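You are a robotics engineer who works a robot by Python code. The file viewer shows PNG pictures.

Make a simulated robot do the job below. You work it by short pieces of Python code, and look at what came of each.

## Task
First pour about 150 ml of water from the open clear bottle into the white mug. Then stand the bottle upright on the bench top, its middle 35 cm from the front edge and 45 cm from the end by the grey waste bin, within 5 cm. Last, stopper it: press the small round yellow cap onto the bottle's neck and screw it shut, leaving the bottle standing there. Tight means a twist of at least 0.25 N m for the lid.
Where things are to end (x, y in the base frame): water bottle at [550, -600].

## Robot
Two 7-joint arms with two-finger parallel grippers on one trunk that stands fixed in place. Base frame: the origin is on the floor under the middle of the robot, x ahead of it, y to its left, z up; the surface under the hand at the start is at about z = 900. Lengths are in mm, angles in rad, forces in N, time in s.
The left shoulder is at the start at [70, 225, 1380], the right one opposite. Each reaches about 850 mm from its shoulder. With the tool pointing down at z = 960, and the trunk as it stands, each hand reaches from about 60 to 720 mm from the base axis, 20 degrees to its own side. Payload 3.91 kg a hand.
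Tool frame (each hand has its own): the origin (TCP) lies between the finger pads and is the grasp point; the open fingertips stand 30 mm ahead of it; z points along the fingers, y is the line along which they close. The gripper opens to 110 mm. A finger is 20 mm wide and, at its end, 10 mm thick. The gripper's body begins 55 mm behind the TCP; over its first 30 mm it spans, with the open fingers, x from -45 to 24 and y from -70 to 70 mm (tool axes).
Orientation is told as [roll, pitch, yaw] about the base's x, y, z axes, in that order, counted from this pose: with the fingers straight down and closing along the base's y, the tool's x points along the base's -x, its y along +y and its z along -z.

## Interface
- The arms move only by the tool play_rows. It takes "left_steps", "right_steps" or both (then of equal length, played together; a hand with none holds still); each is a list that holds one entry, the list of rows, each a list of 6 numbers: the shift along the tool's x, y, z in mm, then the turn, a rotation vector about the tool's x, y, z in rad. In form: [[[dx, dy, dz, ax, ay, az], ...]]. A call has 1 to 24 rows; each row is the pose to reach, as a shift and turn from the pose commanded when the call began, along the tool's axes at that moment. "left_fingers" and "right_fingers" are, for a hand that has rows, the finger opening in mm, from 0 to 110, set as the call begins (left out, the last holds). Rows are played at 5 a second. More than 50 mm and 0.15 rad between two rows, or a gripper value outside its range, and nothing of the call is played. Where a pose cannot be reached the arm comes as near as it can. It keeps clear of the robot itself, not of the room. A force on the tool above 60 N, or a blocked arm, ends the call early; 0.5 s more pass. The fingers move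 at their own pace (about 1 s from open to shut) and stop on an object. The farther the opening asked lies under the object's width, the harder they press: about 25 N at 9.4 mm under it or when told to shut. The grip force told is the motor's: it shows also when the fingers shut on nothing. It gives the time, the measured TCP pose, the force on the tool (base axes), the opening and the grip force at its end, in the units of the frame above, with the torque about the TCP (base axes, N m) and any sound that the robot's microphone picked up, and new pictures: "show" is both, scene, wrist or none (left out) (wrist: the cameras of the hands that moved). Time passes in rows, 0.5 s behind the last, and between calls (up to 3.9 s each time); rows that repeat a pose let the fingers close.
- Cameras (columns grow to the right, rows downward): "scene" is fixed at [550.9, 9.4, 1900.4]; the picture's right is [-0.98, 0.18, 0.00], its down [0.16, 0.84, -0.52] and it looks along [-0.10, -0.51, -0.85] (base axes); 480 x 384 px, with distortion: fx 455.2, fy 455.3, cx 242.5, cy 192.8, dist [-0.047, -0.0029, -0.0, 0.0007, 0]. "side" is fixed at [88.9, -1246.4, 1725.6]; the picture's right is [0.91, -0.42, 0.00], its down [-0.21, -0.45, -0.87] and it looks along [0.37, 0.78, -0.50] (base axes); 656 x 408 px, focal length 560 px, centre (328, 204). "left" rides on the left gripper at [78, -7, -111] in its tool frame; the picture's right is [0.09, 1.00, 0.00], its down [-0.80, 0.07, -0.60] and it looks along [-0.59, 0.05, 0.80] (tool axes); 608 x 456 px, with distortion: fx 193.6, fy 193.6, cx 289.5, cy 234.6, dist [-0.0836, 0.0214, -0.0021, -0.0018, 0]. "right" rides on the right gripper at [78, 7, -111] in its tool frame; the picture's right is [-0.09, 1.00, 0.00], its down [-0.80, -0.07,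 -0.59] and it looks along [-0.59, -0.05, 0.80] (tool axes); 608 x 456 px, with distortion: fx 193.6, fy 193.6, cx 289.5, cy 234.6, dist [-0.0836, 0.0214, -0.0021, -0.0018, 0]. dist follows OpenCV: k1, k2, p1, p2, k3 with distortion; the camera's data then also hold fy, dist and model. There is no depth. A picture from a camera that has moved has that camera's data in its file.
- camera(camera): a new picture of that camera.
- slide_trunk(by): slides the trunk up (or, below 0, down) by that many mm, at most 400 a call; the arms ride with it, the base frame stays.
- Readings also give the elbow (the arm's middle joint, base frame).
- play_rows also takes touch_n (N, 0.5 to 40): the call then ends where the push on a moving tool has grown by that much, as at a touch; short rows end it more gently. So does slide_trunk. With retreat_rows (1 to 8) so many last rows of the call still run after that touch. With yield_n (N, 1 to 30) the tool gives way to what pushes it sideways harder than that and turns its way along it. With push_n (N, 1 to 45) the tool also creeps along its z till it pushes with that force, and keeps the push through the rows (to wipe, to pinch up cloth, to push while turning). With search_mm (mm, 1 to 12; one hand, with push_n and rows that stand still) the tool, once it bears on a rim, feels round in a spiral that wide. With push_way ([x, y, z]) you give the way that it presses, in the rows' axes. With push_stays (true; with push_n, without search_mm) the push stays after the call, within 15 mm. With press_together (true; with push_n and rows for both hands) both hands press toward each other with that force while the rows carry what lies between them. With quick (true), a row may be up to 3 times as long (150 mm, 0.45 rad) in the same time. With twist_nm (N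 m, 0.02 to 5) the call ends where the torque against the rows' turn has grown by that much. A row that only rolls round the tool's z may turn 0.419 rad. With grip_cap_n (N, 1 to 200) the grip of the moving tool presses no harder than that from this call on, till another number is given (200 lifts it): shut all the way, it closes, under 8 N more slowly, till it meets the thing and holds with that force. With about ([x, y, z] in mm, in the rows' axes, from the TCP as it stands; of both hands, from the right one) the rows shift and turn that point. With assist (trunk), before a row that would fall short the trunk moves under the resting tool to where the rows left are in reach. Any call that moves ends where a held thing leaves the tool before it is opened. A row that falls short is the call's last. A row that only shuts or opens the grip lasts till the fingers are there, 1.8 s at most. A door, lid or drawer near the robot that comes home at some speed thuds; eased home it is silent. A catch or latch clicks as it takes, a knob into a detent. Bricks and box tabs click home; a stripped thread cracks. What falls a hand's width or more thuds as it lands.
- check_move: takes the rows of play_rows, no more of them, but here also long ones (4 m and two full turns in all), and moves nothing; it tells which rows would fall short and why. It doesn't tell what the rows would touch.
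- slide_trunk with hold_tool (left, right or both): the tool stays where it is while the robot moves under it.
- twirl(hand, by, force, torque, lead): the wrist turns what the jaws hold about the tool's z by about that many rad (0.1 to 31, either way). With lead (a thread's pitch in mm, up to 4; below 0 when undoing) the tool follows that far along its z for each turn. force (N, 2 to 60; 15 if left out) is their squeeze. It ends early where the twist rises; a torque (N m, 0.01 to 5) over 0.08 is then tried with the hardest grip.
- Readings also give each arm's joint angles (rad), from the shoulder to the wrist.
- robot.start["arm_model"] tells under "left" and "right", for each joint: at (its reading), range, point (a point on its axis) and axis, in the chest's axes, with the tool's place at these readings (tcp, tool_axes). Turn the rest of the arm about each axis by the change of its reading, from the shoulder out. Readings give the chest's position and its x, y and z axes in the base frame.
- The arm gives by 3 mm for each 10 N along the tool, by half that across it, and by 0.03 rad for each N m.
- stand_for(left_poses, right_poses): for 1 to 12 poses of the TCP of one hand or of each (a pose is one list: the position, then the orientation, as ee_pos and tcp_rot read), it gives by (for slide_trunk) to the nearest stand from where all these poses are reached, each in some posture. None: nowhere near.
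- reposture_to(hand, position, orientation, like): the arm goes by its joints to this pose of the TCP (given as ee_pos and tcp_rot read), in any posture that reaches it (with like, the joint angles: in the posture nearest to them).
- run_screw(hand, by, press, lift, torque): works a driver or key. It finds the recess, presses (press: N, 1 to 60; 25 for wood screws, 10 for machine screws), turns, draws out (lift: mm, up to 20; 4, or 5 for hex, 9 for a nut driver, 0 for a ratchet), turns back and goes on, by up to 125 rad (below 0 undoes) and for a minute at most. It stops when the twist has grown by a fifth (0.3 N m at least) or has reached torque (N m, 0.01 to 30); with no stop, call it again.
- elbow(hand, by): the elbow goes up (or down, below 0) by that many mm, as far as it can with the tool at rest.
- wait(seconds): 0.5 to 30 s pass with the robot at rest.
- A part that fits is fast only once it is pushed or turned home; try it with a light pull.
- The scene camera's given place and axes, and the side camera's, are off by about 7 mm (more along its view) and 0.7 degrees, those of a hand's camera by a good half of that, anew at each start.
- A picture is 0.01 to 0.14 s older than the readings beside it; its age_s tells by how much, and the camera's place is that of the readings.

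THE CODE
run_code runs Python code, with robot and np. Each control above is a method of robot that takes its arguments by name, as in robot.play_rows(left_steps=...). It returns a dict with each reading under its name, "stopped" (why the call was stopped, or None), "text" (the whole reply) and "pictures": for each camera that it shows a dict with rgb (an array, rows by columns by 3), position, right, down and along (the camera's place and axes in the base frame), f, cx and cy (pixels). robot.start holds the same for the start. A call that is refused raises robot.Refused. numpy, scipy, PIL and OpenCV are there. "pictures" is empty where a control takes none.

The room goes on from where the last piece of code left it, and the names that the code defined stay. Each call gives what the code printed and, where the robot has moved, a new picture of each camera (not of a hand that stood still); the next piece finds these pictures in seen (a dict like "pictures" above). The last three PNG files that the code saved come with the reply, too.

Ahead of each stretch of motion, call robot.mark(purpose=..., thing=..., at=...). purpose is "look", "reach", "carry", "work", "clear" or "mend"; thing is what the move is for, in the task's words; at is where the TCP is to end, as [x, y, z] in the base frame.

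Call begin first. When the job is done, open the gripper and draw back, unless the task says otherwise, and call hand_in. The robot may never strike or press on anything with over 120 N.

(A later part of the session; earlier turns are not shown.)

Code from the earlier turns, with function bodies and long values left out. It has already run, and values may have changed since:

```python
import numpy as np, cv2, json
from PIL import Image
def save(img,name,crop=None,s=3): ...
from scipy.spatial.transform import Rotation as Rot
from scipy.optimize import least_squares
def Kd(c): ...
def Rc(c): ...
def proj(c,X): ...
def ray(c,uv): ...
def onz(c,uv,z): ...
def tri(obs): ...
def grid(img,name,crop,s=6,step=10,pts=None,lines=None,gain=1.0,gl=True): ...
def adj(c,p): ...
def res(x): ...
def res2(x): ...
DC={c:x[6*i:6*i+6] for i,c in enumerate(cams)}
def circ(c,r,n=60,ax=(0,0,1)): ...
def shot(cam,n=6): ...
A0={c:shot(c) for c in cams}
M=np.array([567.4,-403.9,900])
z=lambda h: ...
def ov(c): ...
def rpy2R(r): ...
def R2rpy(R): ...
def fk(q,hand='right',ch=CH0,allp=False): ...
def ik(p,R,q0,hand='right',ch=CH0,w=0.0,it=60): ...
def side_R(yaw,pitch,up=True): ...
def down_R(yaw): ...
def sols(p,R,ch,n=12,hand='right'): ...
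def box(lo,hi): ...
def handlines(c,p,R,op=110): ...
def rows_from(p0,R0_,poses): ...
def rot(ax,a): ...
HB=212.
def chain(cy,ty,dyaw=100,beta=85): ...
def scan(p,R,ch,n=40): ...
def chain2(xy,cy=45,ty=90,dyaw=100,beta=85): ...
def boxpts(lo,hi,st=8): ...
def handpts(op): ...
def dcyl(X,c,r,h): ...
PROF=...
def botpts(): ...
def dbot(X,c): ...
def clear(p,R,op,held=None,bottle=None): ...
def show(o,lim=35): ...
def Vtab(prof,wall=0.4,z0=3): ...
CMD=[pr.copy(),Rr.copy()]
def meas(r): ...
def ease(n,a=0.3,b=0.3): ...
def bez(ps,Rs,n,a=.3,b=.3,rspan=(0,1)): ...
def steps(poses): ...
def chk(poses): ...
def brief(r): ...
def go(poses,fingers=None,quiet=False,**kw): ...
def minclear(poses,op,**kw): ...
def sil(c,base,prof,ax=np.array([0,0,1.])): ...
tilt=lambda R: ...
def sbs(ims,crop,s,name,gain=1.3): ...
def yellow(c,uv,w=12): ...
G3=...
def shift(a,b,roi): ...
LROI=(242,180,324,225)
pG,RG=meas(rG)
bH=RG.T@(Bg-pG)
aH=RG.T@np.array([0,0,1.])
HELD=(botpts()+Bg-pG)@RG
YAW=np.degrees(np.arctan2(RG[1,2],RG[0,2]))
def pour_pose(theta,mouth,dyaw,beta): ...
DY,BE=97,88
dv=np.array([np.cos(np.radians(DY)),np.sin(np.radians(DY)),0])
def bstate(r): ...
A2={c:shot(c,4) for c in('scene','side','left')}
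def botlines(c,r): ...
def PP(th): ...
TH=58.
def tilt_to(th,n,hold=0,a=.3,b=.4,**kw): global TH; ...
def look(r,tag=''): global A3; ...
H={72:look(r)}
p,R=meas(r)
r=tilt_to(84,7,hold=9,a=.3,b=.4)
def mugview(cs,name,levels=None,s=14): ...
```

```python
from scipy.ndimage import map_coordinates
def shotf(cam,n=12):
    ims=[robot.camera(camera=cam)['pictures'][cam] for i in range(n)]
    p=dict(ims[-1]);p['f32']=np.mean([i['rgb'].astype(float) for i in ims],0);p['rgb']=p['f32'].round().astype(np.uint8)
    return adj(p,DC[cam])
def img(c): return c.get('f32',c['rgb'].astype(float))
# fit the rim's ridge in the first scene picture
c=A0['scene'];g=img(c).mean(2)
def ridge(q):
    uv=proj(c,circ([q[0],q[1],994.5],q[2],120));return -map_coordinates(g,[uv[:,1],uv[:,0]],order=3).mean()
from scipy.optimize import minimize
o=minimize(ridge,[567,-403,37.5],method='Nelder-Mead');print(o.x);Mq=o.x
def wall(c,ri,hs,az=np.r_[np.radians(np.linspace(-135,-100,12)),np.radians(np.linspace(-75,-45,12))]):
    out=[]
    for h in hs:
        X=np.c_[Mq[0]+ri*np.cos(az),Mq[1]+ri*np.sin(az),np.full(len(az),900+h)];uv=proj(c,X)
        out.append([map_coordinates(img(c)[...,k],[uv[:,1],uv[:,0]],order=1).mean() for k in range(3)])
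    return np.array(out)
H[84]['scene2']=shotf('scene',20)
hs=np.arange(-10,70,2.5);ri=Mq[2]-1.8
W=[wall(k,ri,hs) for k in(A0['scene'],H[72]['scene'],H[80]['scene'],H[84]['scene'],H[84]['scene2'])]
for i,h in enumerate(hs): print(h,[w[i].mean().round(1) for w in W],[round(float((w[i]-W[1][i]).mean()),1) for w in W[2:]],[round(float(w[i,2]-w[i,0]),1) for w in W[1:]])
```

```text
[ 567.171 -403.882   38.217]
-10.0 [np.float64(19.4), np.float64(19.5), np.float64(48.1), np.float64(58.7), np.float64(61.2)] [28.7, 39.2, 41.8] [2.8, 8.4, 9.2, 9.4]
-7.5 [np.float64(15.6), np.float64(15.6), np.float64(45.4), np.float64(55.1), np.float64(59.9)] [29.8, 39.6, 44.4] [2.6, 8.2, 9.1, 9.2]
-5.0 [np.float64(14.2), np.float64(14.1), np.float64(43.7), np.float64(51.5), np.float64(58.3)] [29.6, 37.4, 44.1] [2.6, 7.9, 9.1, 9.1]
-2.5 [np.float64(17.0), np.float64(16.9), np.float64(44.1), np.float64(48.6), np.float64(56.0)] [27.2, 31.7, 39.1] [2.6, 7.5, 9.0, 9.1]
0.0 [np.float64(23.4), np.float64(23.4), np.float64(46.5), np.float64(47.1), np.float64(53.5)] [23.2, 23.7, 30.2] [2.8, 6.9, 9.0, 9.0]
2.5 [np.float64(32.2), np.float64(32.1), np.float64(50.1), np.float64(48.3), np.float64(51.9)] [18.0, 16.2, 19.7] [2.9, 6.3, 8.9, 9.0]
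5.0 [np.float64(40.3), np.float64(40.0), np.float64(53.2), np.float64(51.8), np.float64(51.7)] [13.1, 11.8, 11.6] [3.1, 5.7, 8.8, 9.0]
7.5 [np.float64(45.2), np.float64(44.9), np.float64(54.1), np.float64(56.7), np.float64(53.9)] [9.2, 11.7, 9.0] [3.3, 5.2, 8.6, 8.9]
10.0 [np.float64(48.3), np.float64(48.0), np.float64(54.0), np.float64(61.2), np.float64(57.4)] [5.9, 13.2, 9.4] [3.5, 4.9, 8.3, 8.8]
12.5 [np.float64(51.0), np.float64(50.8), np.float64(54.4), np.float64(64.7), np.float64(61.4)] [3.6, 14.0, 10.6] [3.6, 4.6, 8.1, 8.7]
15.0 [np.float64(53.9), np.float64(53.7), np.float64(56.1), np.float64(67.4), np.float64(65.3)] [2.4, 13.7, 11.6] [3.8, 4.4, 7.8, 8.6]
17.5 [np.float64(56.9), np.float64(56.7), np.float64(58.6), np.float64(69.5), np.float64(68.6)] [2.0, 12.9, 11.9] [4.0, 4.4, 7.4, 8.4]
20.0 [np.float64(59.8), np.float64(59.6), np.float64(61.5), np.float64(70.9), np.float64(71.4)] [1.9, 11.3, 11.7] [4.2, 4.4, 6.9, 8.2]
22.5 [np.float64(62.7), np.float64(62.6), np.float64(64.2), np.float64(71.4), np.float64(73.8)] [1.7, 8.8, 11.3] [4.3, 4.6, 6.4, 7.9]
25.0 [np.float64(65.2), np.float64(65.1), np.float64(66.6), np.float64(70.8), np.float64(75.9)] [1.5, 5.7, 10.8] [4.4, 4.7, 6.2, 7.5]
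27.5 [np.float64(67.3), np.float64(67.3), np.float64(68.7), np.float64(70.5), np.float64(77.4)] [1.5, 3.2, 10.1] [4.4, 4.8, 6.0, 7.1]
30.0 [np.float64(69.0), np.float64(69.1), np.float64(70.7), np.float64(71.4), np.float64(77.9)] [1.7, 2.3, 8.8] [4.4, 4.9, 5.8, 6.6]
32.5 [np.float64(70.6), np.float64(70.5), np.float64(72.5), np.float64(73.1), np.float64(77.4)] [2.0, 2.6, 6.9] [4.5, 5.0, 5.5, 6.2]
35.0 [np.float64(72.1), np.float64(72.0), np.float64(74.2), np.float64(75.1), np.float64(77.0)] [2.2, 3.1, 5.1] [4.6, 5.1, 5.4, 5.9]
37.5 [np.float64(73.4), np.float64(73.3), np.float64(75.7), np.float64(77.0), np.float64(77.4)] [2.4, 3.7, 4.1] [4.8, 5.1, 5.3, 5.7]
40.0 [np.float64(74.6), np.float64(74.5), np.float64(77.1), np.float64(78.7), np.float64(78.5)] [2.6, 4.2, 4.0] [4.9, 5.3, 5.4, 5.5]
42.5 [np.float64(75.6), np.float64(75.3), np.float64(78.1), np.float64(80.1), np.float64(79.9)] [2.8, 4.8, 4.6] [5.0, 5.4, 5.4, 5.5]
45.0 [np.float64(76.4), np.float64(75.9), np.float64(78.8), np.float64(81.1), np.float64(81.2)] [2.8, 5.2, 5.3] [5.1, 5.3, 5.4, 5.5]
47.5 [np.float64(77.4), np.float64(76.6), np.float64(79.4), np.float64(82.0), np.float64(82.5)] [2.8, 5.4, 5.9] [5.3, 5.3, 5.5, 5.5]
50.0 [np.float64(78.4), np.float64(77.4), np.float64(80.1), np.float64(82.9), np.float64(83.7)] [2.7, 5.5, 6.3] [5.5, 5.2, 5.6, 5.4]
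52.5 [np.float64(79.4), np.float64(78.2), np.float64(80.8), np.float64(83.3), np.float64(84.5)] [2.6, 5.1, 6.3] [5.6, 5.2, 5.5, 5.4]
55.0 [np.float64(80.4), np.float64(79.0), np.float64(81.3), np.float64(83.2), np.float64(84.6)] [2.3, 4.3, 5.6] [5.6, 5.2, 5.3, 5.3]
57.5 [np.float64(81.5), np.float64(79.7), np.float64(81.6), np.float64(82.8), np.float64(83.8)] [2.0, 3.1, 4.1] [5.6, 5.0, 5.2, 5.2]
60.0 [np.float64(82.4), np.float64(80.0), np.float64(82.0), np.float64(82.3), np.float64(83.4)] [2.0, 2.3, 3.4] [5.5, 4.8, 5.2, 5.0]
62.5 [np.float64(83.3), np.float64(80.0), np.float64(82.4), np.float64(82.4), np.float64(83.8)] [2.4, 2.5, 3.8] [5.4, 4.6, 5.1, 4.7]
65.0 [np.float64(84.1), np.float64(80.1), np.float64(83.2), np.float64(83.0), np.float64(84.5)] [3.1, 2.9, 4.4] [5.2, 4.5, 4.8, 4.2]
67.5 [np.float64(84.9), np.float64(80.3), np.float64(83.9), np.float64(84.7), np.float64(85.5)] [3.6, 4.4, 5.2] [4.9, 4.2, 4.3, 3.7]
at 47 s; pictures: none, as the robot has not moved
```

```python
from scipy.special import erf
HS=np.arange(20,58,1.0);Wd=wall(H[72]['scene'],ri,HS).mean(1);D80=wall(H[80]['scene'],ri,HS).mean(1)-Wd
def level(c):
    d=wall(c,ri,HS).mean(1)-Wd;best=None
    for h0 in np.arange(22,54,.1):
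        Aa=np.c_[D80,0.5*(1+erf((h0-HS)/(3*1.414)))]
        k=np.linalg.lstsq(Aa,d,rcond=None)[0];e=np.sum((Aa@k-d)**2)
        if k[1]>2 and(best is None or e<best[0]): best=(e,h0,k)
    return best[1] if best else 99.
LV=[]
c=shotf('scene',5);h=level(c);LV.append(c);print('now',h,'earlier',level(H[84]['scene']),level(H[84]['scene2']))
if h<38.6:
    r=tilt_to(85,3,quiet=True);c=shotf('scene',5);h=level(c);LV.append(c);print(r['t'],h)
for i in range(8):
    if h>=39.7: break
    w=robot.wait(seconds=1.0 if h<38 else 0.5);c=shotf('scene',5);h=level(c);LV.append(c);print(w['t'],h,w['right_mean force'])
    if w['right_mean force'][2]>-2.2: break
r=tilt_to(58,10,a=.15,b=.4)
w1=robot.wait(seconds=3);brief(w1)
H['end']=look(w1);H['end']['scene2']=shotf('scene',20);print(level(H['end']['scene2']))
mugview([H[84]['scene2'],LV[-1],H['end']['scene2']],'c.png',s=12)
```

```text
now 99.0 earlier 23.600000000000023 31.300000000000132
{'stopped': None, 't': 53.7, 'right_ee_pos': [581.6, -515.1, 1008.5], 'right_tcp_rot': [-1.285, -0.485, 1.186], 'right_wrist_force': [0.4, -0.3, -2.5], 'right_torque': [0.1, 0.04, -0.03], 'right_opening': 60.4, 'right_grasp_force': 25.1, 'right_joint angles': [0.342, 1.216, -1.096, 1.422, 0.574, -0.302, 0.332], 'right_elbow': [116.4, -501.0, 1269.1], 'chest position': [6.2, -4.8, 1379.6]}
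["right joints allow a turn about the tool's z of: [6.283, -3.491]"]
err [ 0.9  1.6 -1.6] [-0.005  0.    -0.009]
(58.3, array([  3.5, -11.9, 169.8]))
{'stopped': None, 't': 56.7, 'right_ee_pos': [581.6, -515.0, 1008.7], 'right_tcp_rot': [-1.286, -0.488, 1.188], 'right_wrist_force': [0.1, -0.6, -4.0], 'right_mean force': [-0.02, -0.08, -2.91], 'right_torque': [0.11, 0.01, -0.01], 'right_opening': 60.4, 'right_grasp_force': 25.2, 'right_joint angles': [0.342, 1.216, -1.096, 1.424, 0.574, -0.302, 0.332], 'right_elbow': [116.4, -501.0, 1269.1], 'chest position': [6.1, -4.7, 1379.6]}
99.0
at 57 s; pictures: scene, right, side, a.png, b.png, c.png
```

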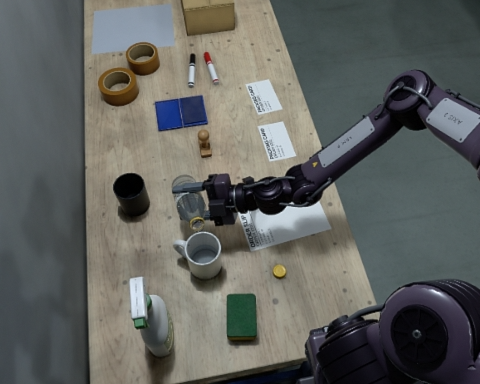

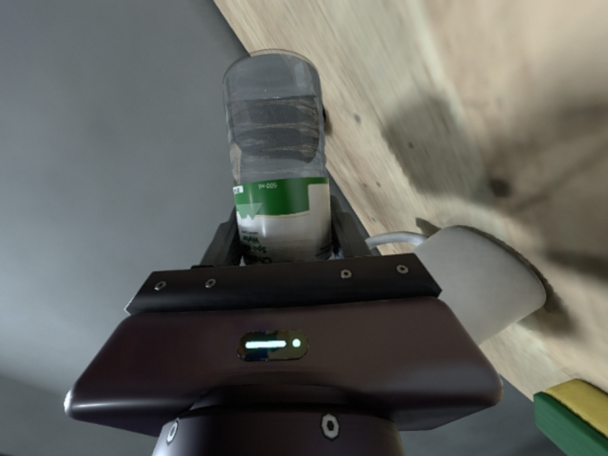

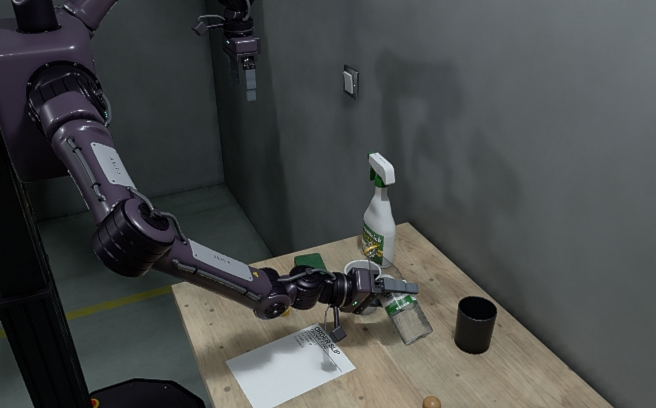

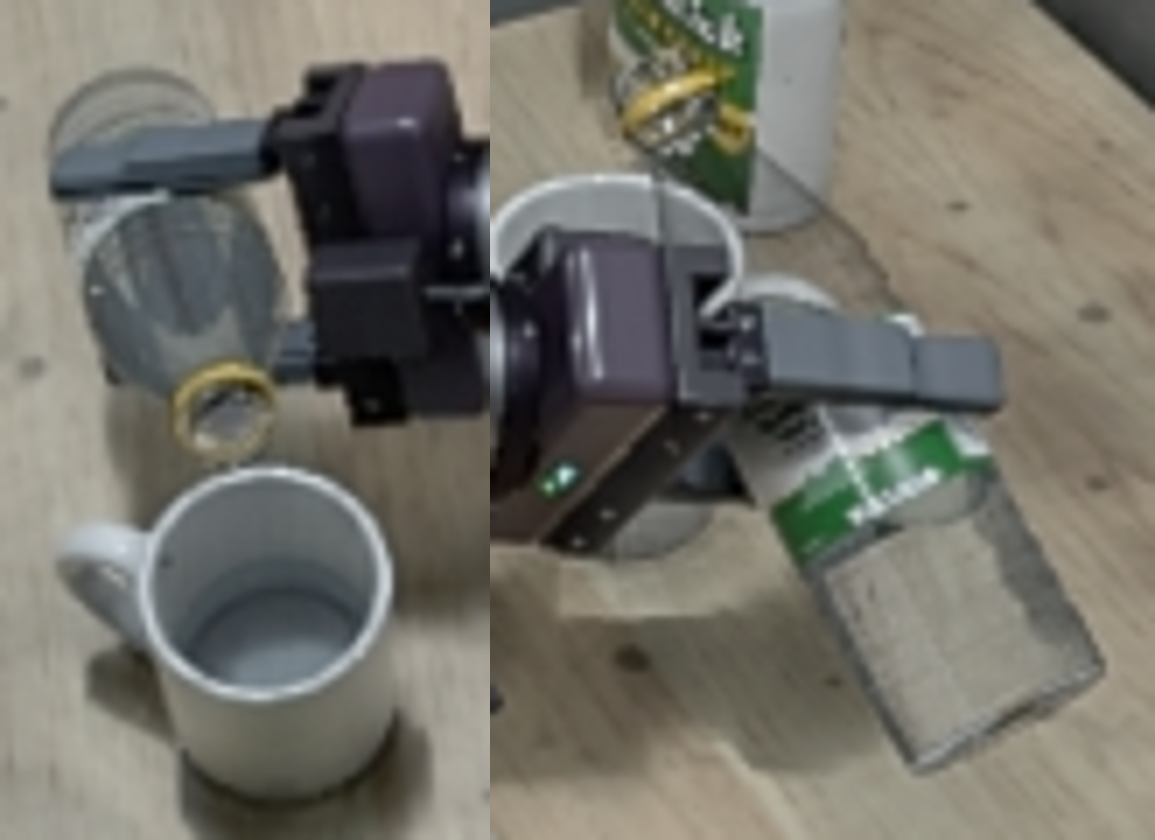

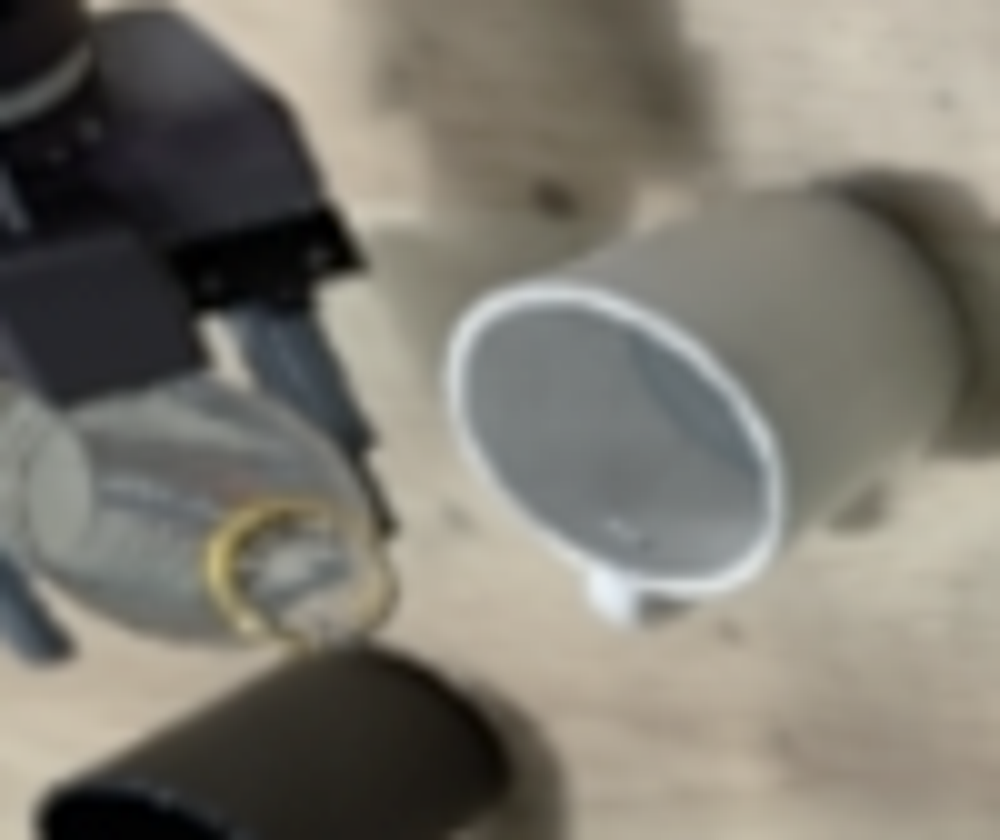

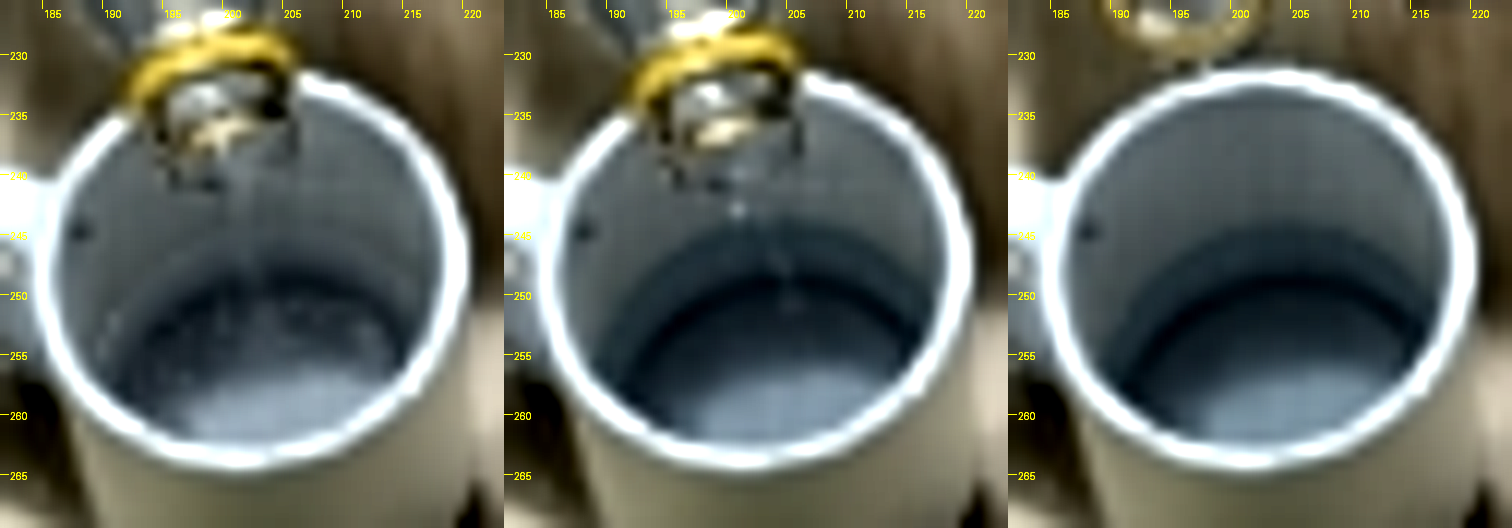

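```python
W72=wall(H[72]['scene'],ri,HS);W0=wall(A2['scene'],ri,HS)
def level(c,Wref=W72,verbose=False):
    d=wall(c,ri,HS)-Wref;best=None
    for h0 in np.arange(22,54,.1):
        Aa=np.c_[D80,np.ones(len(HS)),0.5*(1+erf((h0-HS)/(3*1.414)))]
        k=np.linalg.lstsq(Aa,d,rcond=None)[0];e=np.sum((Aa@k-d)**2)
        if best is None or e<best[0]: best=(e,h0,k[2])
    return round(best[1],1),best[2].round(1)
for n,c in[('84',H[84]['scene']),('84b',H[84]['scene2']),('last',LV[0]),('end',H['end']['scene2'])]: print(n,level(c),level(c,W0))
hs=np.arange(-10,60,2.5)
a,b=wall(A2['scene'],ri,hs),wall(H['end']['scene2'],ri,hs)
for i,h in enumerate(hs): print(h,a[i].round(1),b[i].round(1),(b[i]/a[i]).round(3))
# the left camera sees the line too
c=shotf('left',20);LE=c
L=[proj(c,circ([Mq[0],Mq[1],994.5],38.2))]+[proj(c,circ([Mq[0],Mq[1],900+h],ri)) for h in(33,)]
grid(c['rgb'],'a.png',(110,160,160,205),18,step=5,lines=L,gl=False)
c=H['end']['scene2']
L=[proj(c,circ([Mq[0],Mq[1],994.5],38.2))]+[proj(c,circ([Mq[0],Mq[1],900+h],ri)) for h in(5,33)]+[proj(c,circ([Mq[0],Mq[1],900],40))]
grid(c['rgb'],'b.png',(180,226,226,284),16,step=5,lines=L,gl=False,gain=1.2)
```

```text
84 (np.float64(24.9), array([ 8.3,  8.8, 10. ])) (np.float64(25.2), array([8. , 8.8, 9.8]))
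84b (np.float64(31.1), array([5.9, 6.9, 9.4])) (np.float64(31.6), array([ 6.7,  7.8, 10.2]))
last (np.float64(38.5), array([-9.7, -6.4, -4.5])) (np.float64(38.3), array([-8.8, -5.5, -3.5]))
end (np.float64(53.9), array([-8.1, -5.6, -3.6])) (np.float64(53.9), array([-6.7, -4.4, -2.4]))
-10.0 [17.7 20.3 20.3] [47.2 53.8 57.8] [2.664 2.653 2.844]
-7.5 [13.9 16.4 16.4] [45.8 52.3 56.3] [3.292 3.186 3.426]
-5.0 [12.5 15.  15. ] [43.9 50.3 54.3] [3.521 3.353 3.626]
-2.5 [15.1 17.7 17.7] [41.3 47.8 51.7] [2.743 2.693 2.925]
0.0 [21.3 24.1 24.1] [38.7 45.2 49.2] [1.819 1.875 2.04 ]
2.5 [29.8 32.8 32.9] [37.1 43.6 47.6] [1.243 1.329 1.448]
5.0 [37.6 40.8 40.9] [37.1 43.8 47.8] [0.988 1.073 1.168]
7.5 [42.3 45.8 45.9] [39.8 46.7 50.7] [0.941 1.018 1.104]
10.0 [45.3 49.1 49.1] [43.7 50.8 54.8] [0.966 1.035 1.116]
12.5 [47.8 51.8 51.9] [47.4 54.7 58.8] [0.992 1.056 1.132]
15.0 [50.6 54.7 54.9] [50.2 57.7 61.8] [0.992 1.056 1.125]
17.5 [53.5 57.7 58. ] [52.  59.8 63.8] [0.971 1.037 1.1  ]
20.0 [56.4 60.6 61. ] [53.1 61.  65. ] [0.94  1.006 1.064]
22.5 [59.3 63.5 64. ] [53.7 61.8 65.6] [0.906 0.972 1.024]
25.0 [61.6 66.  66.4] [54.2 62.2 65.7] [0.88  0.943 0.989]
27.5 [63.5 68.1 68.5] [55.2 63.  66.2] [0.868 0.924 0.966]
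30.0 [65.3 70.  70.4] [57.7 65.2 68. ] [0.884 0.932 0.967]
32.5 [66.9 71.5 71.9] [61.9 68.9 71.3] [0.925 0.964 0.991]
35.0 [68.3 73.  73.3] [66.2 72.8 74.7] [0.969 0.998 1.018]
37.5 [69.5 74.3 74.6] [69.6 75.7 77.2] [1.001 1.019 1.035]
40.0 [70.5 75.4 75.8] [71.9 77.7 78.9] [1.021 1.03  1.041]
42.5 [71.2 76.4 76.8] [73.4 78.9 80. ] [1.031 1.033 1.042]
45.0 [71.9 77.2 77.7] [74.6 80.  81. ] [1.038 1.036 1.042]
47.5 [72.8 78.1 78.7] [75.8 81.1 82. ] [1.041 1.038 1.043]
50.0 [73.8 79.  79.7] [76.9 82.2 83.1] [1.042 1.041 1.043]
52.5 [74.7 79.9 80.6] [77.7 83.1 84. ] [1.041 1.041 1.043]
55.0 [75.6 80.8 81.5] [78.4 83.9 84.8] [1.037 1.038 1.04 ]
57.5 [76.5 81.9 82.5] [79.2 84.7 85.7] [1.035 1.034 1.038]
at 57 s; pictures: a.png, b.png
```

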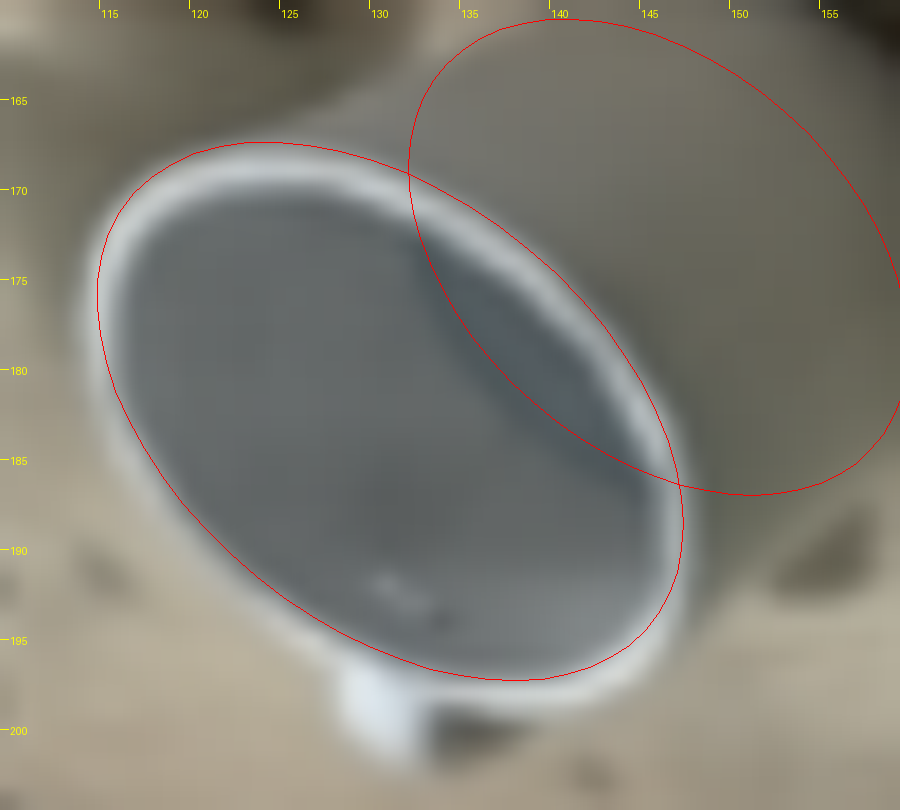

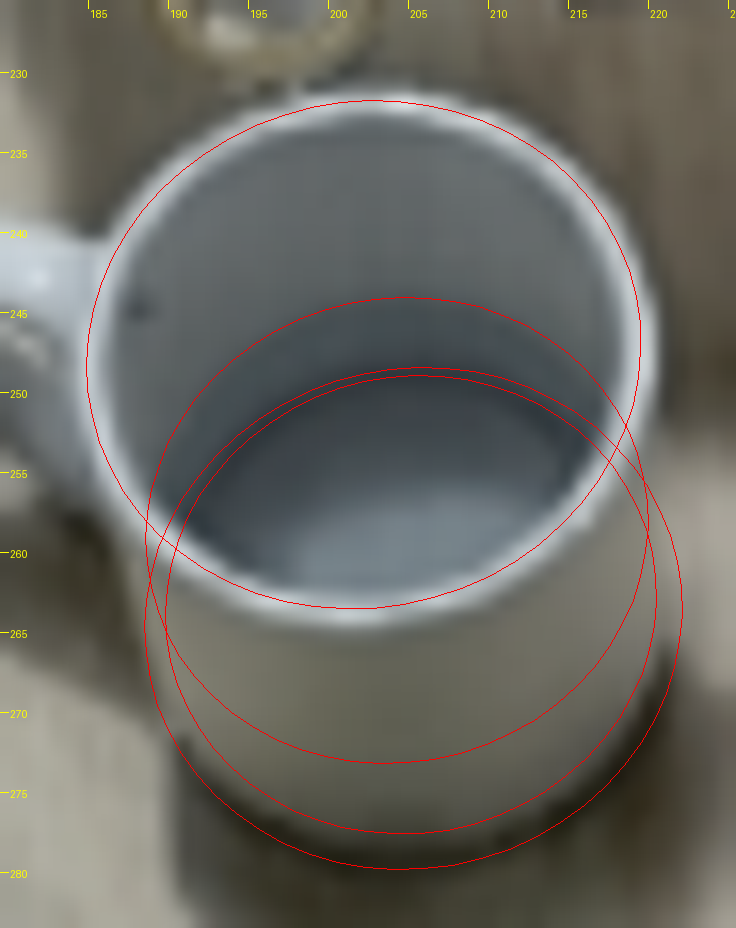

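```python
zs=np.arange(3.5,212,1.);rs=np.interp(zs,*PROF.T)-.5;rs=np.where(zs>190,11,rs)
def Vlev(th,hd_):
    t=np.radians(th);u=11-(212-zs)/np.tan(t)-hd_/np.sin(t)
    c=np.clip(u/rs,-1,1);return np.sum(rs**2*(np.arccos(c)-c*np.sqrt(1-c*c)))/1000
THS=np.arange(66,91,.5);HDS=np.linspace(0,20,21);VT=np.array([[Vlev(t,h) for h in HDS] for t in THS])
def head(th,Vv):
    if th<66: return 0
    i=min(int((th-66)/.5),len(THS)-2);f=(th-THS[i])/.5;row=VT[i]*(1-f)+VT[i+1]*f
    return np.interp(Vv,row,HDS)
def sim(ts,ths,V0,k,n,dt=.04,start=0):
    T=np.arange(ts[0],ts[-1],dt);th=np.interp(T,ts,ths);Vv=V0-start;out=[]
    for a in th:
        Vv-=k*5**2*(head(a,Vv)/5)**n*dt;out.append(V0-Vv)
    return T,np.array(out)
def seq(t0,a,b,n,ea,eb): return list(t0+.25+.2*np.arange(n+1)),[a]+list(a+(b-a)*ease(n,ea,eb))
ts,ths=[],[]
for s in(seq(29.7,72.1,80.15,14,.2,.4),seq(38.2,80.15,83.86,7,.3,.4),seq(51.2,83.86,58,10,.15,.4)): ts+=s[0];ths+=s[1]
obs=[(34.3,8,3),(42.0,24.2,1),(46.3,31.3,1),(53,34,.5)]
vol=lambda h:(h-5.5)*4.1
fits=[]
for n in(1.5,2.0,2.5):
    f=lambda q:[(np.interp(t,*sim(ts,ths,q[0],q[1],n))-vol(h))/(4.1*s) for t,h,s in obs]
    o=least_squares(f,[410,.3],x_scale=[10,.05],diff_step=1e-3);fits.append((*o.x,n));print(n,o.x,o.fun)
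for top,hold in[(86,10),(86,14),(86.5,8),(86.5,10),(87,6)]:
    a=seq(0,58,top,14,.2,.55);b=seq(2.8+.2*hold+.55,top,58,10,.15,.4)
    print(top,hold,[sim(a[0]+b[0],a[1]+b[1],*q,start=vol(34))[1][-1].round(1) for q in fits])
```

```text
1.5 [408.198   0.37 ] [ 0.591  0.228 -0.413  0.045]
2.0 [422.077   0.225] [ 0.644  0.334 -0.56   0.059]
2.5 [436.965   0.117] [ 0.749  0.437 -0.651  0.039]
86 10 [np.float64(142.5), np.float64(141.6), np.float64(140.8)]
86 14 [np.float64(146.8), np.float64(145.8), np.float64(144.9)]
86.5 8 [np.float64(146.0), np.float64(145.2), np.float64(144.4)]
86.5 10 [np.float64(148.9), np.float64(148.0), np.float64(147.1)]
87 6 [np.float64(148.5), np.float64(148.0), np.float64(147.4)]
at 57 s; pictures: none, as the robot has not moved
```

```python
TG=np.array([542.,-594,900]);PYAW=-15
Rp=rot([0,0,1],np.radians(PYAW-YAW))@RG;pp=TG-Rp@bH
hov=pp+z(14)
pa,Ra=PP(58);pb,_=PP(60)
def back_path(n,top=87):
    out=[]
    for s in ease(n,.14,.4):
        th=top*(1-s)
        if th>=58: out.append(PP(th))
        else:
            u=1-th/58;ps=np.array([pa,pa+[-2,-4,22],hov+[12,25,22],hov])
            p=(1-u)**3*ps[0]+3*u*(1-u)**2*ps[1]+3*u*u*(1-u)*ps[2]+u**3*ps[3]
            yaw=(PYAW-(DY-BE))*(3*u*u-2*u**3)
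            out.append((p,rot([0,0,1],np.radians(yaw))@pour_pose(th,M,DY,BE)[1]))
    return out
bp=back_path(20)
fw=[PP(t) for t in 58+29*ease(14,.2,.55)]+[PP(87)]*7
print(chk(fw[::3]+bp[::2]+[(pp,Rp)]),Rot.from_matrix(bp[-1][1].T@Rp).magnitude())
q=[fw[-1]]+bp
print(max(Rot.from_matrix(a[1].T@b[1]).magnitude() for a,b in zip(q,q[1:])))
for p,R in bp: print(p.round(),round(tilt(R)),(p+R@(bH+aH*HB)-M).round(),show(clear(p,R,62,HELD),32))
a=seq(0,58,87,14,.2,.55);t0=2.8+1.4+.55
print([sim(a[0]+list(t0+.25+.2*np.arange(21)),a[1]+[87]+[tilt(R) for p,R in bp],*q,start=vol(34))[1][-1].round(1) for q in fits])
```

```text
every row is in reach 3.201912651109386e-17
0.11101493698027963
[ 582. -527. 1020.] 86 [  1.  -7. 129.] {'bottle-mug': 12, 'bottle-handle': 28, 'body-mug': 29}
[ 582. -526. 1015.] 82 [  1.  -7. 132.] {'bottle-mug': 12, 'body-mug': 27, 'bottle-handle': 28}
[ 582. -524. 1009.] 76 [  1.  -7. 137.] {'bottle-mug': 12, 'body-mug': 25, 'bottle-handle': 27}
[ 581. -521. 1006.] 71 [  1.  -7. 144.] {'bottle-mug': 12, 'body-mug': 25, 'bottle-handle': 27}
[ 581. -519. 1005.] 65 [  1. -10. 153.] {'bottle-mug': 15, 'body-mug': 25, 'bottle-handle': 29}
[ 581. -518. 1009.] 60 [  2. -13. 167.] {'body-mug': 21, 'bottle-mug': 21}
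[ 580. -518. 1014.] 55 [  2. -19. 181.] {'body-mug': 20, 'bottle-mug': 28}
[ 578. -521. 1019.] 49 [  3. -29. 195.] {'body-mug': 21}
[ 576. -527. 1022.] 44 [  4. -42. 207.] {'body-mug': 28}
[ 572. -533. 1025.] 38 [  4. -57. 216.] {}
[ 568. -541. 1026.] 33 [  4. -73. 224.] {'bottle-table': 30}
[ 564. -550. 1026.] 28 [  2. -92. 230.] {'bottle-table': 28}
[ 559. -559. 1025.] 22 [  -1. -111.  233.] {'bottle-table': 26}
[ 554. -568. 1023.] 17 [  -5. -130.  235.] {'bottle-table': 24}
[ 550. -576. 1020.] 12 [ -10. -148.  234.] {'bottle-table': 21}
[ 547. -583. 1017.] 8 [ -15. -163.  233.] {'bottle-table': 19}
[ 545. -588. 1014.] 5 [ -20. -175.  230.] {'bottle-table': 17}
[ 543. -591. 1011.] 2 [ -23. -183.  228.] {'bottle-table': 15}
[ 542. -593. 1009.] 1 [ -25. -188.  227.] {'bottle-table': 14}
[ 541. -594. 1009.] 0 [ -25. -190.  226.] {'bottle-table': 14}
[np.float64(150.5), np.float64(150.0), np.float64(149.3)]
at 57 s; pictures: scene, side
```

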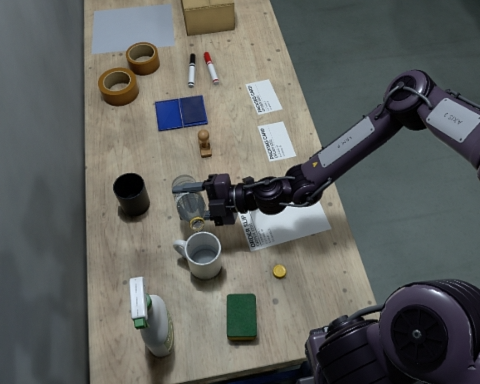

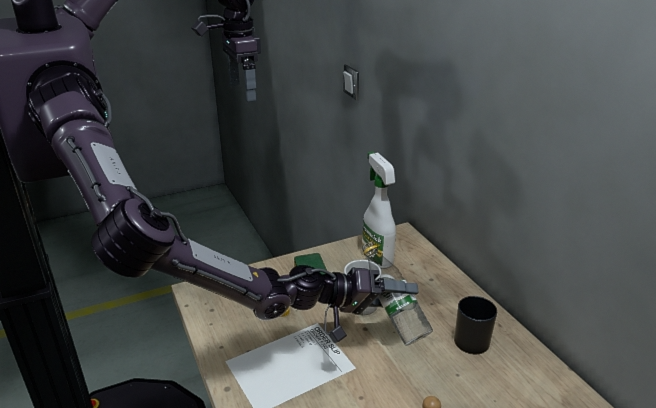

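```python
robot.mark(purpose='work',thing='pour water from the bottle into the white mug',at=[round(float(v)) for v in PP(87)[0]])
r=go(fw,quiet=True,show='scene');rP=r
if r['stopped']: brief(r);r=tilt_to(58,10)
else:
    robot.mark(purpose='carry',thing='water bottle',at=[round(float(v)) for v in pp])
    r=go(bp)
    print(rP['t'],bstate(rP),rP['right_mean force'])
    w2=robot.wait(seconds=2);brief(w2)
E=shotf('scene',20)
hs=np.arange(20,62,2.)
a,b=wall(A0['scene'],ri,hs),wall(E,ri,hs)
for i,h in enumerate(hs): print(h,(b[i]/a[i]).round(3))
mugview([H['end']['scene2'],adj(rP['pictures']['scene'],DC['scene']),E],'c.png',s=12)
G6=shot('right',4);print(shift(G3['rgb'],G6['rgb'],LROI))
sbs([G3['rgb'],G6['rgb']],(200,10,380,280),3,'a.png')
```

```text
{'stopped': None, 't': 65.2, 'right_ee_pos': [540.8, -591.0, 1006.9], 'right_tcp_rot': [0.003, -1.139, -0.272], 'right_wrist_force': [-0.1, 0.5, -2.8], 'right_torque': [0.0, 0.01, 0.0], 'right_opening': 60.4, 'right_grasp_force': 24.8, 'right_joint angles': [0.19, 1.4, -0.93, 1.426, 0.325, -0.208, 1.588], 'right_elbow': [91.8, -520.9, 1316.8], 'chest position': [5.8, -4.8, 1379.5]}
["right joints allow a turn about the tool's z of: [1.396, -4.712]"]
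err [-0.6  3.1 -1.9] [-0.003 -0.003 -0.006]
60.9 (86.82, array([  0.4,  -5.4, 126.5])) [-0.19, -0.08, -2.71]
{'stopped': None, 't': 67.2, 'right_ee_pos': [540.8, -590.9, 1006.9], 'right_tcp_rot': [0.001, -1.137, -0.271], 'right_wrist_force': [-0.6, -0.7, -3.4], 'right_mean force': [-0.1, -0.11, -2.6], 'right_torque': [0.0, 0.01, 0.02], 'right_opening': 60.4, 'right_grasp_force': 24.9, 'right_joint angles': [0.19, 1.4, -0.93, 1.426, 0.325, -0.209, 1.588], 'right_elbow': [91.8, -520.9, 1316.8], 'chest position': [5.8, -4.8, 1379.5]}
20.0 [0.95  1.013 1.073]
22.0 [0.938 1.004 1.059]
24.0 [0.927 0.994 1.047]
26.0 [0.917 0.986 1.036]
28.0 [0.908 0.978 1.026]
30.0 [0.894 0.965 1.011]
32.0 [0.878 0.949 0.992]
34.0 [0.862 0.931 0.972]
36.0 [0.853 0.92  0.956]
38.0 [0.862 0.921 0.954]
40.0 [0.888 0.939 0.967]
42.0 [0.933 0.974 0.997]
44.0 [0.978 1.009 1.028]
46.0 [1.014 1.034 1.049]
48.0 [1.033 1.047 1.058]
50.0 [1.043 1.051 1.059]
52.0 [1.046 1.051 1.057]
54.0 [1.045 1.047 1.052]
56.0 [1.04  1.042 1.046]
58.0 [1.036 1.037 1.043]
60.0 [1.034 1.034 1.04 ]
(np.float64(-0.29), np.float64(0.16), 0.911)
at 67 s; pictures: scene, right, side, c.png, a.png
```

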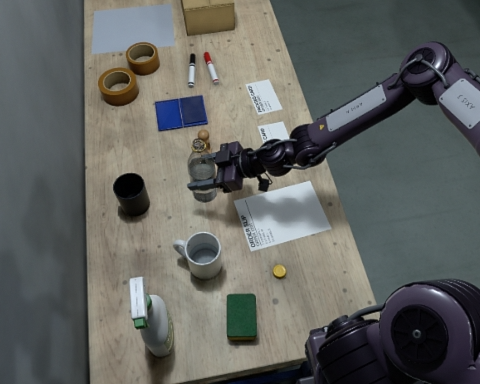

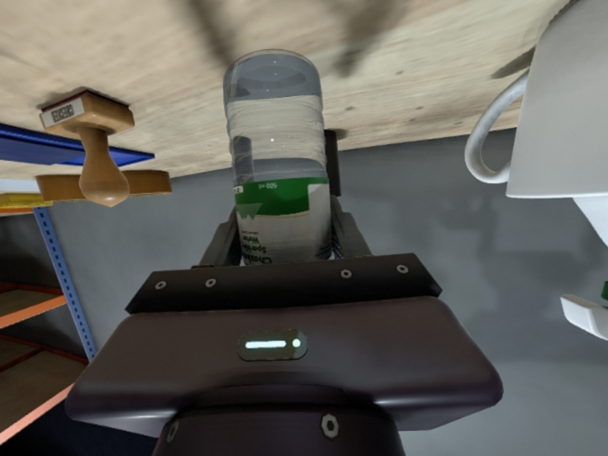

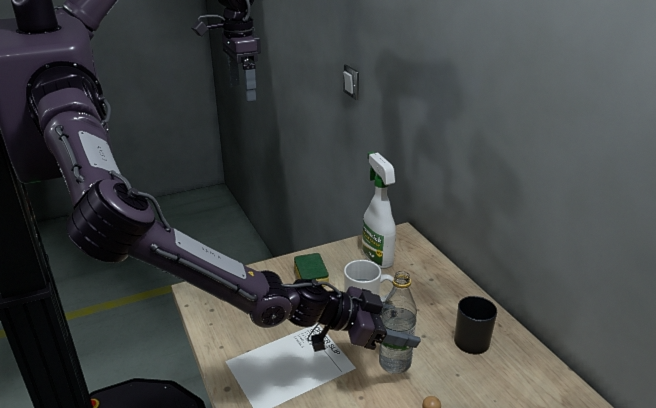

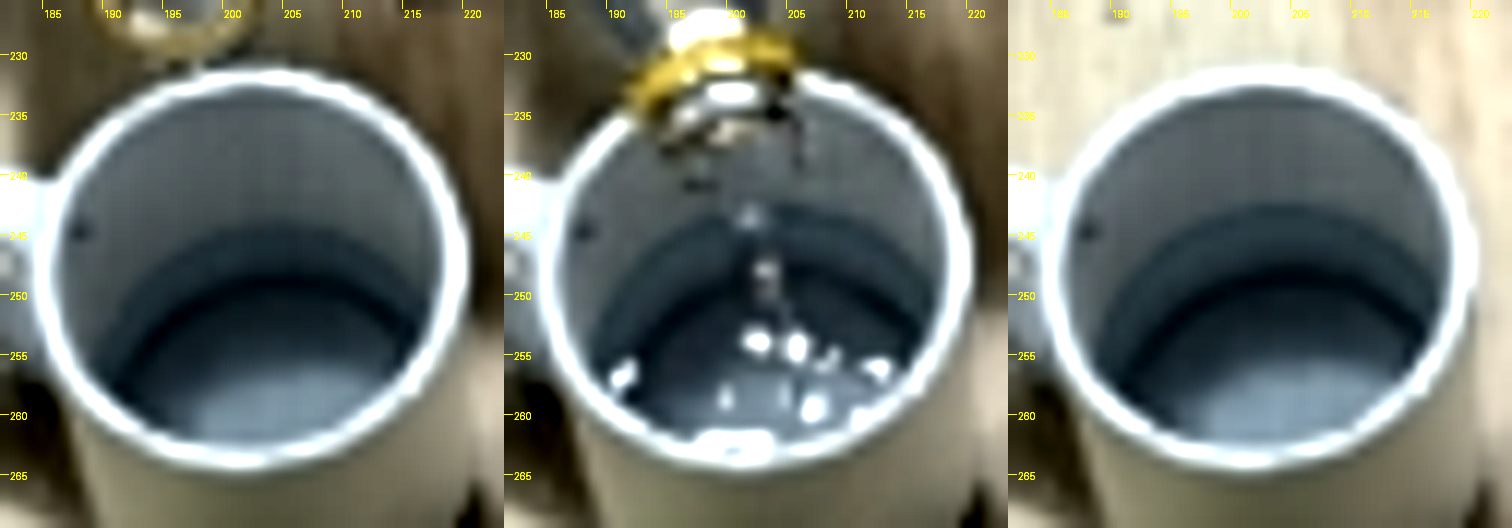

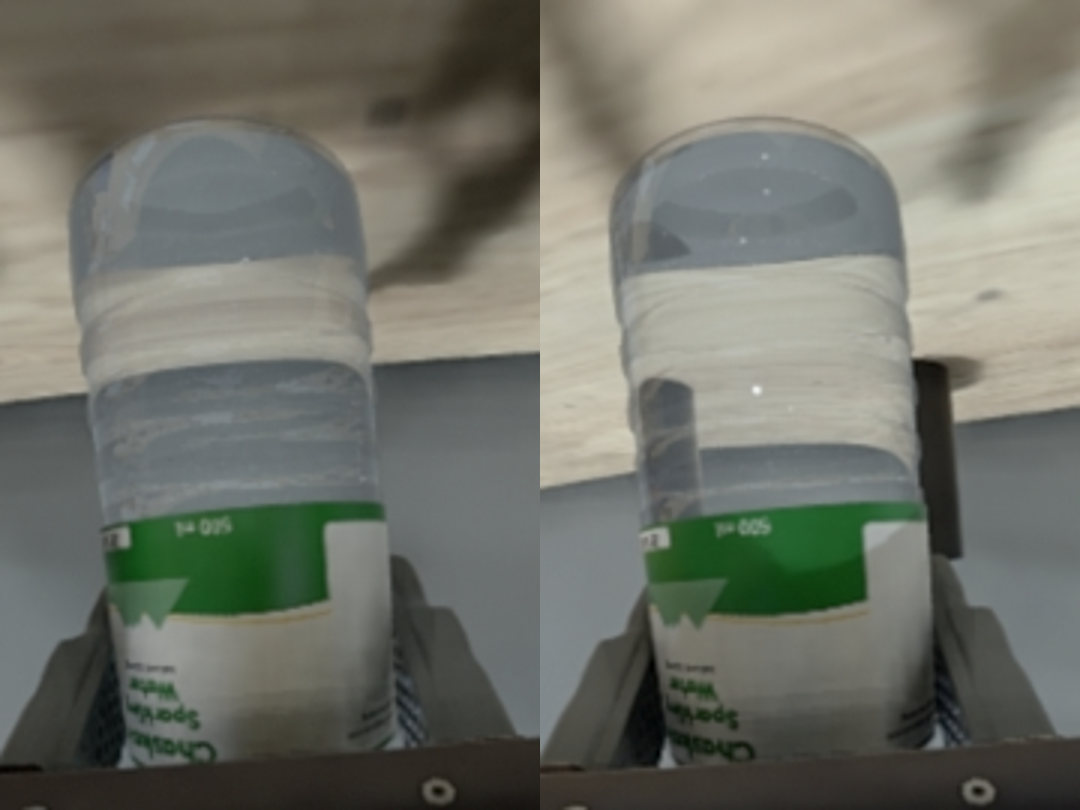

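```python
path=[(hov-z(d),Rp) for d in(3,7,10,12,13.5,15,16)]
r=go(path,touch_n=3)
```

```text
{'stopped': "stopped in row 6 (right hand): the force on the tool changed by as much as was asked; the commanded pose now lies on the row's line, as far along as the tool got", 't': 68.9, 'right_ee_pos': [541.0, -592.0, 995.1], 'right_tcp_rot': [0.002, -1.136, -0.272], 'right_wrist_force': [0.2, 0.1, -1.6], 'right_torque': [0.03, 0.02, 0.01], 'right_opening': 60.4, 'right_grasp_force': 25.0, 'right_joint angles': [0.19, 1.365, -0.932, 1.391, 0.335, -0.195, 1.571], 'right_elbow': [97.6, -516.0, 1307.1], 'chest position': [5.8, -4.6, 1379.5]}
["right joints allow a turn about the tool's z of: [6.283, -4.712]", "stopped in row 6 (right hand): the force on the tool changed by as much as was asked; the commanded pose now lies on the row's line, as far along as the tool got"]
err [-0.4  2.1  2.3] [-0.002 -0.    -0.007]
at 69 s; pictures: scene, right, side
```

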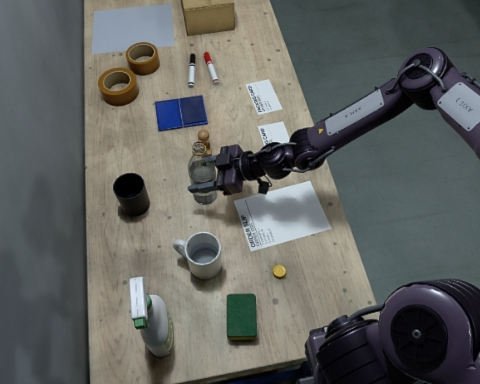

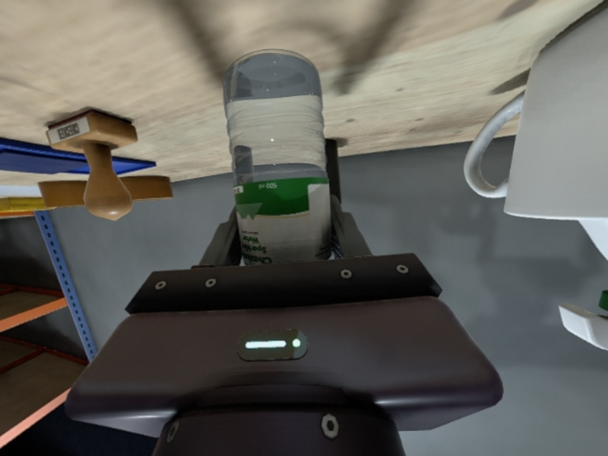

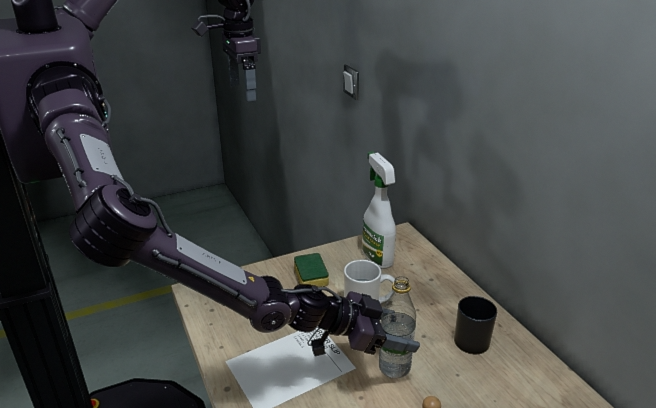

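```python
pS,RS=meas(r);BT=pS+RS@bH;print(BT);BT[2]=900
def chain3(cy,ty,turn=200):
    L=[(pS-75*RS[:,2],RS),([400,-400,1030],rpy2R([0,-.25,np.radians(cy*.7)])),([400.4,-351.4,980],down_R(cy)),([400.4,-351.4,932],down_R(cy))]
    x,y=BT[:2]
    L+=[([420,-400,1060],down_R(cy+(ty-cy)*.35)),([480,-510,1160],down_R(cy+(ty-cy)*.75)),([x,y,1158],down_R(ty)),([x,y,1140],down_R(ty)),([x+4,y-4,1134],down_R(ty))]
    for k in np.linspace(0,turn,7)[1:]: L.append(([x,y,1130],down_R(ty-k)))
    return L
for cy,ty,tu in[(45,90,150),(90,180,240),(100,210,270),(120,240,300),(130,265,330)]:
    print(cy,ty,chk(chain3(cy,ty,tu)))
```

```text
[ 541.643 -592.095  900.3  ]
45 90 every row is in reach
90 180 every row is in reach
100 210 right hand would fall short: row 6, 7, 8, 9, 10, 11 (row 6: joint 7 at its end (1 is at the shoulder); short by 60.0 mm and 2.094 rad; another posture of the arm reaches the last pose; with assist the robot looks for a place from which the rows are in reach)
120 240 right hand would fall short: row 6, 7, 8, 9, 10, 11 (row 6: joint 7 at its end (1 is at the shoulder); short by 48.0 mm and 1.641 rad; another posture of the arm reaches the last pose; with assist the robot looks for a place from which the rows are in reach)
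130 265 right hand would fall short: row 5, 6, 7, 8, 14, 15 (row 5: joint 6 at its end (1 is at the shoulder); short by 11.0 mm and 0.349 rad; another posture of the arm reaches the last pose; with assist the robot looks for a place from which the rows are in reach)
at 69 s; pictures: scene, side
```

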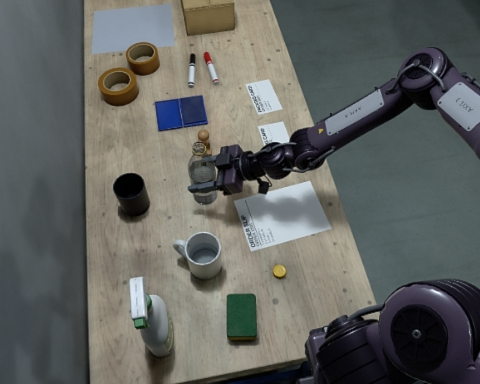

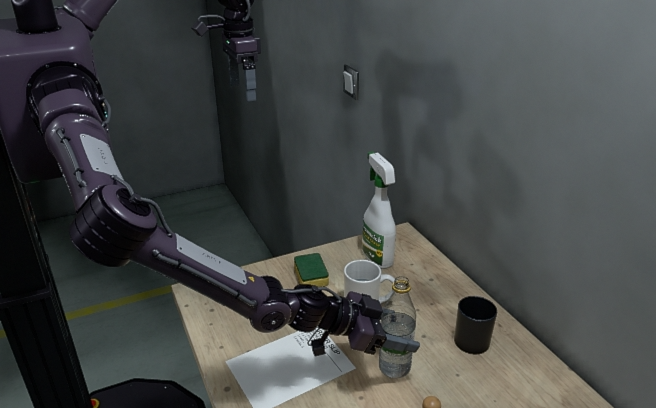

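```python
def rows_from(p0,R0_,poses):
    out=[];prev=np.zeros(3)
    for p,R in poses:
        w=Rot.from_matrix(R0_.T@R).as_rotvec();a=np.linalg.norm(w)
        if a>1e-6: w=min([w*(1+2*np.pi*k/a) for k in(-1,0,1)],key=lambda v:np.linalg.norm(v-prev))
        prev=w;out.append(list(map(float,np.r_[R0_.T@(np.array(p)-p0),w])))
    return out
for cy,ty,tu in[(100,210,270),(110,235,300)]:
    print(cy,ty,chk(chain3(cy,ty,tu)))
pb_=CMD[0]-78*CMD[1][:,2]+z(4)
robot.mark(purpose='clear',thing='water bottle',at=[round(float(v)) for v in pb_])
r=go([tuple(CMD)],fingers=90,quiet=True);print(r['t'],r['right_opening'])
if r['right_opening']>85:
    r=go(bez([CMD[0],pb_],[CMD[1],CMD[1]],5,.4,.3))
A4={c:shotf(c,8) for c in('scene','side','right')}
c=A4['right']
grid(c['rgb'],'a.png',(200,40,380,280),4,gain=1.3,lines=sil(c,BT,PROF),gl=False)
mods=[(BT,0,30),(BT,200,16.5),(BT,212,13),(BT,91,31)]
grid(A4['side']['rgb'],'b.png',(370,265,430,385),8,gain=1.3,lines=ov(A4['side']),gl=False)
grid(A4['scene']['rgb'],'c.png',(175,130,235,215),10,gain=1.3,lines=ov(A4['scene']),gl=False)
```

```text
100 210 every row is in reach
110 235 every row is in reach
69.9 90.3
{'stopped': None, 't': 71.4, 'right_ee_pos': [473.3, -573.7, 1032.6], 'right_tcp_rot': [0.004, -1.136, -0.274], 'right_wrist_force': [0.6, 0.0, 1.0], 'right_torque': [-0.02, 0.01, 0.03], 'right_opening': 90.3, 'right_grasp_force': 0.0, 'right_joint angles': [0.028, 1.653, -1.025, 1.695, 0.55, -0.316, 1.696], 'right_elbow': [80.7, -522.5, 1389.2], 'chest position': [4.9, -3.1, 1378.4]}
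["right joints allow a turn about the tool's z of: [1.222, -4.712]"]
err [ 0.5 -0.6  0.6] [ 0.001 -0.    -0.   ]
at 71 s; pictures: scene, right, side, a.png, b.png, c.png
```

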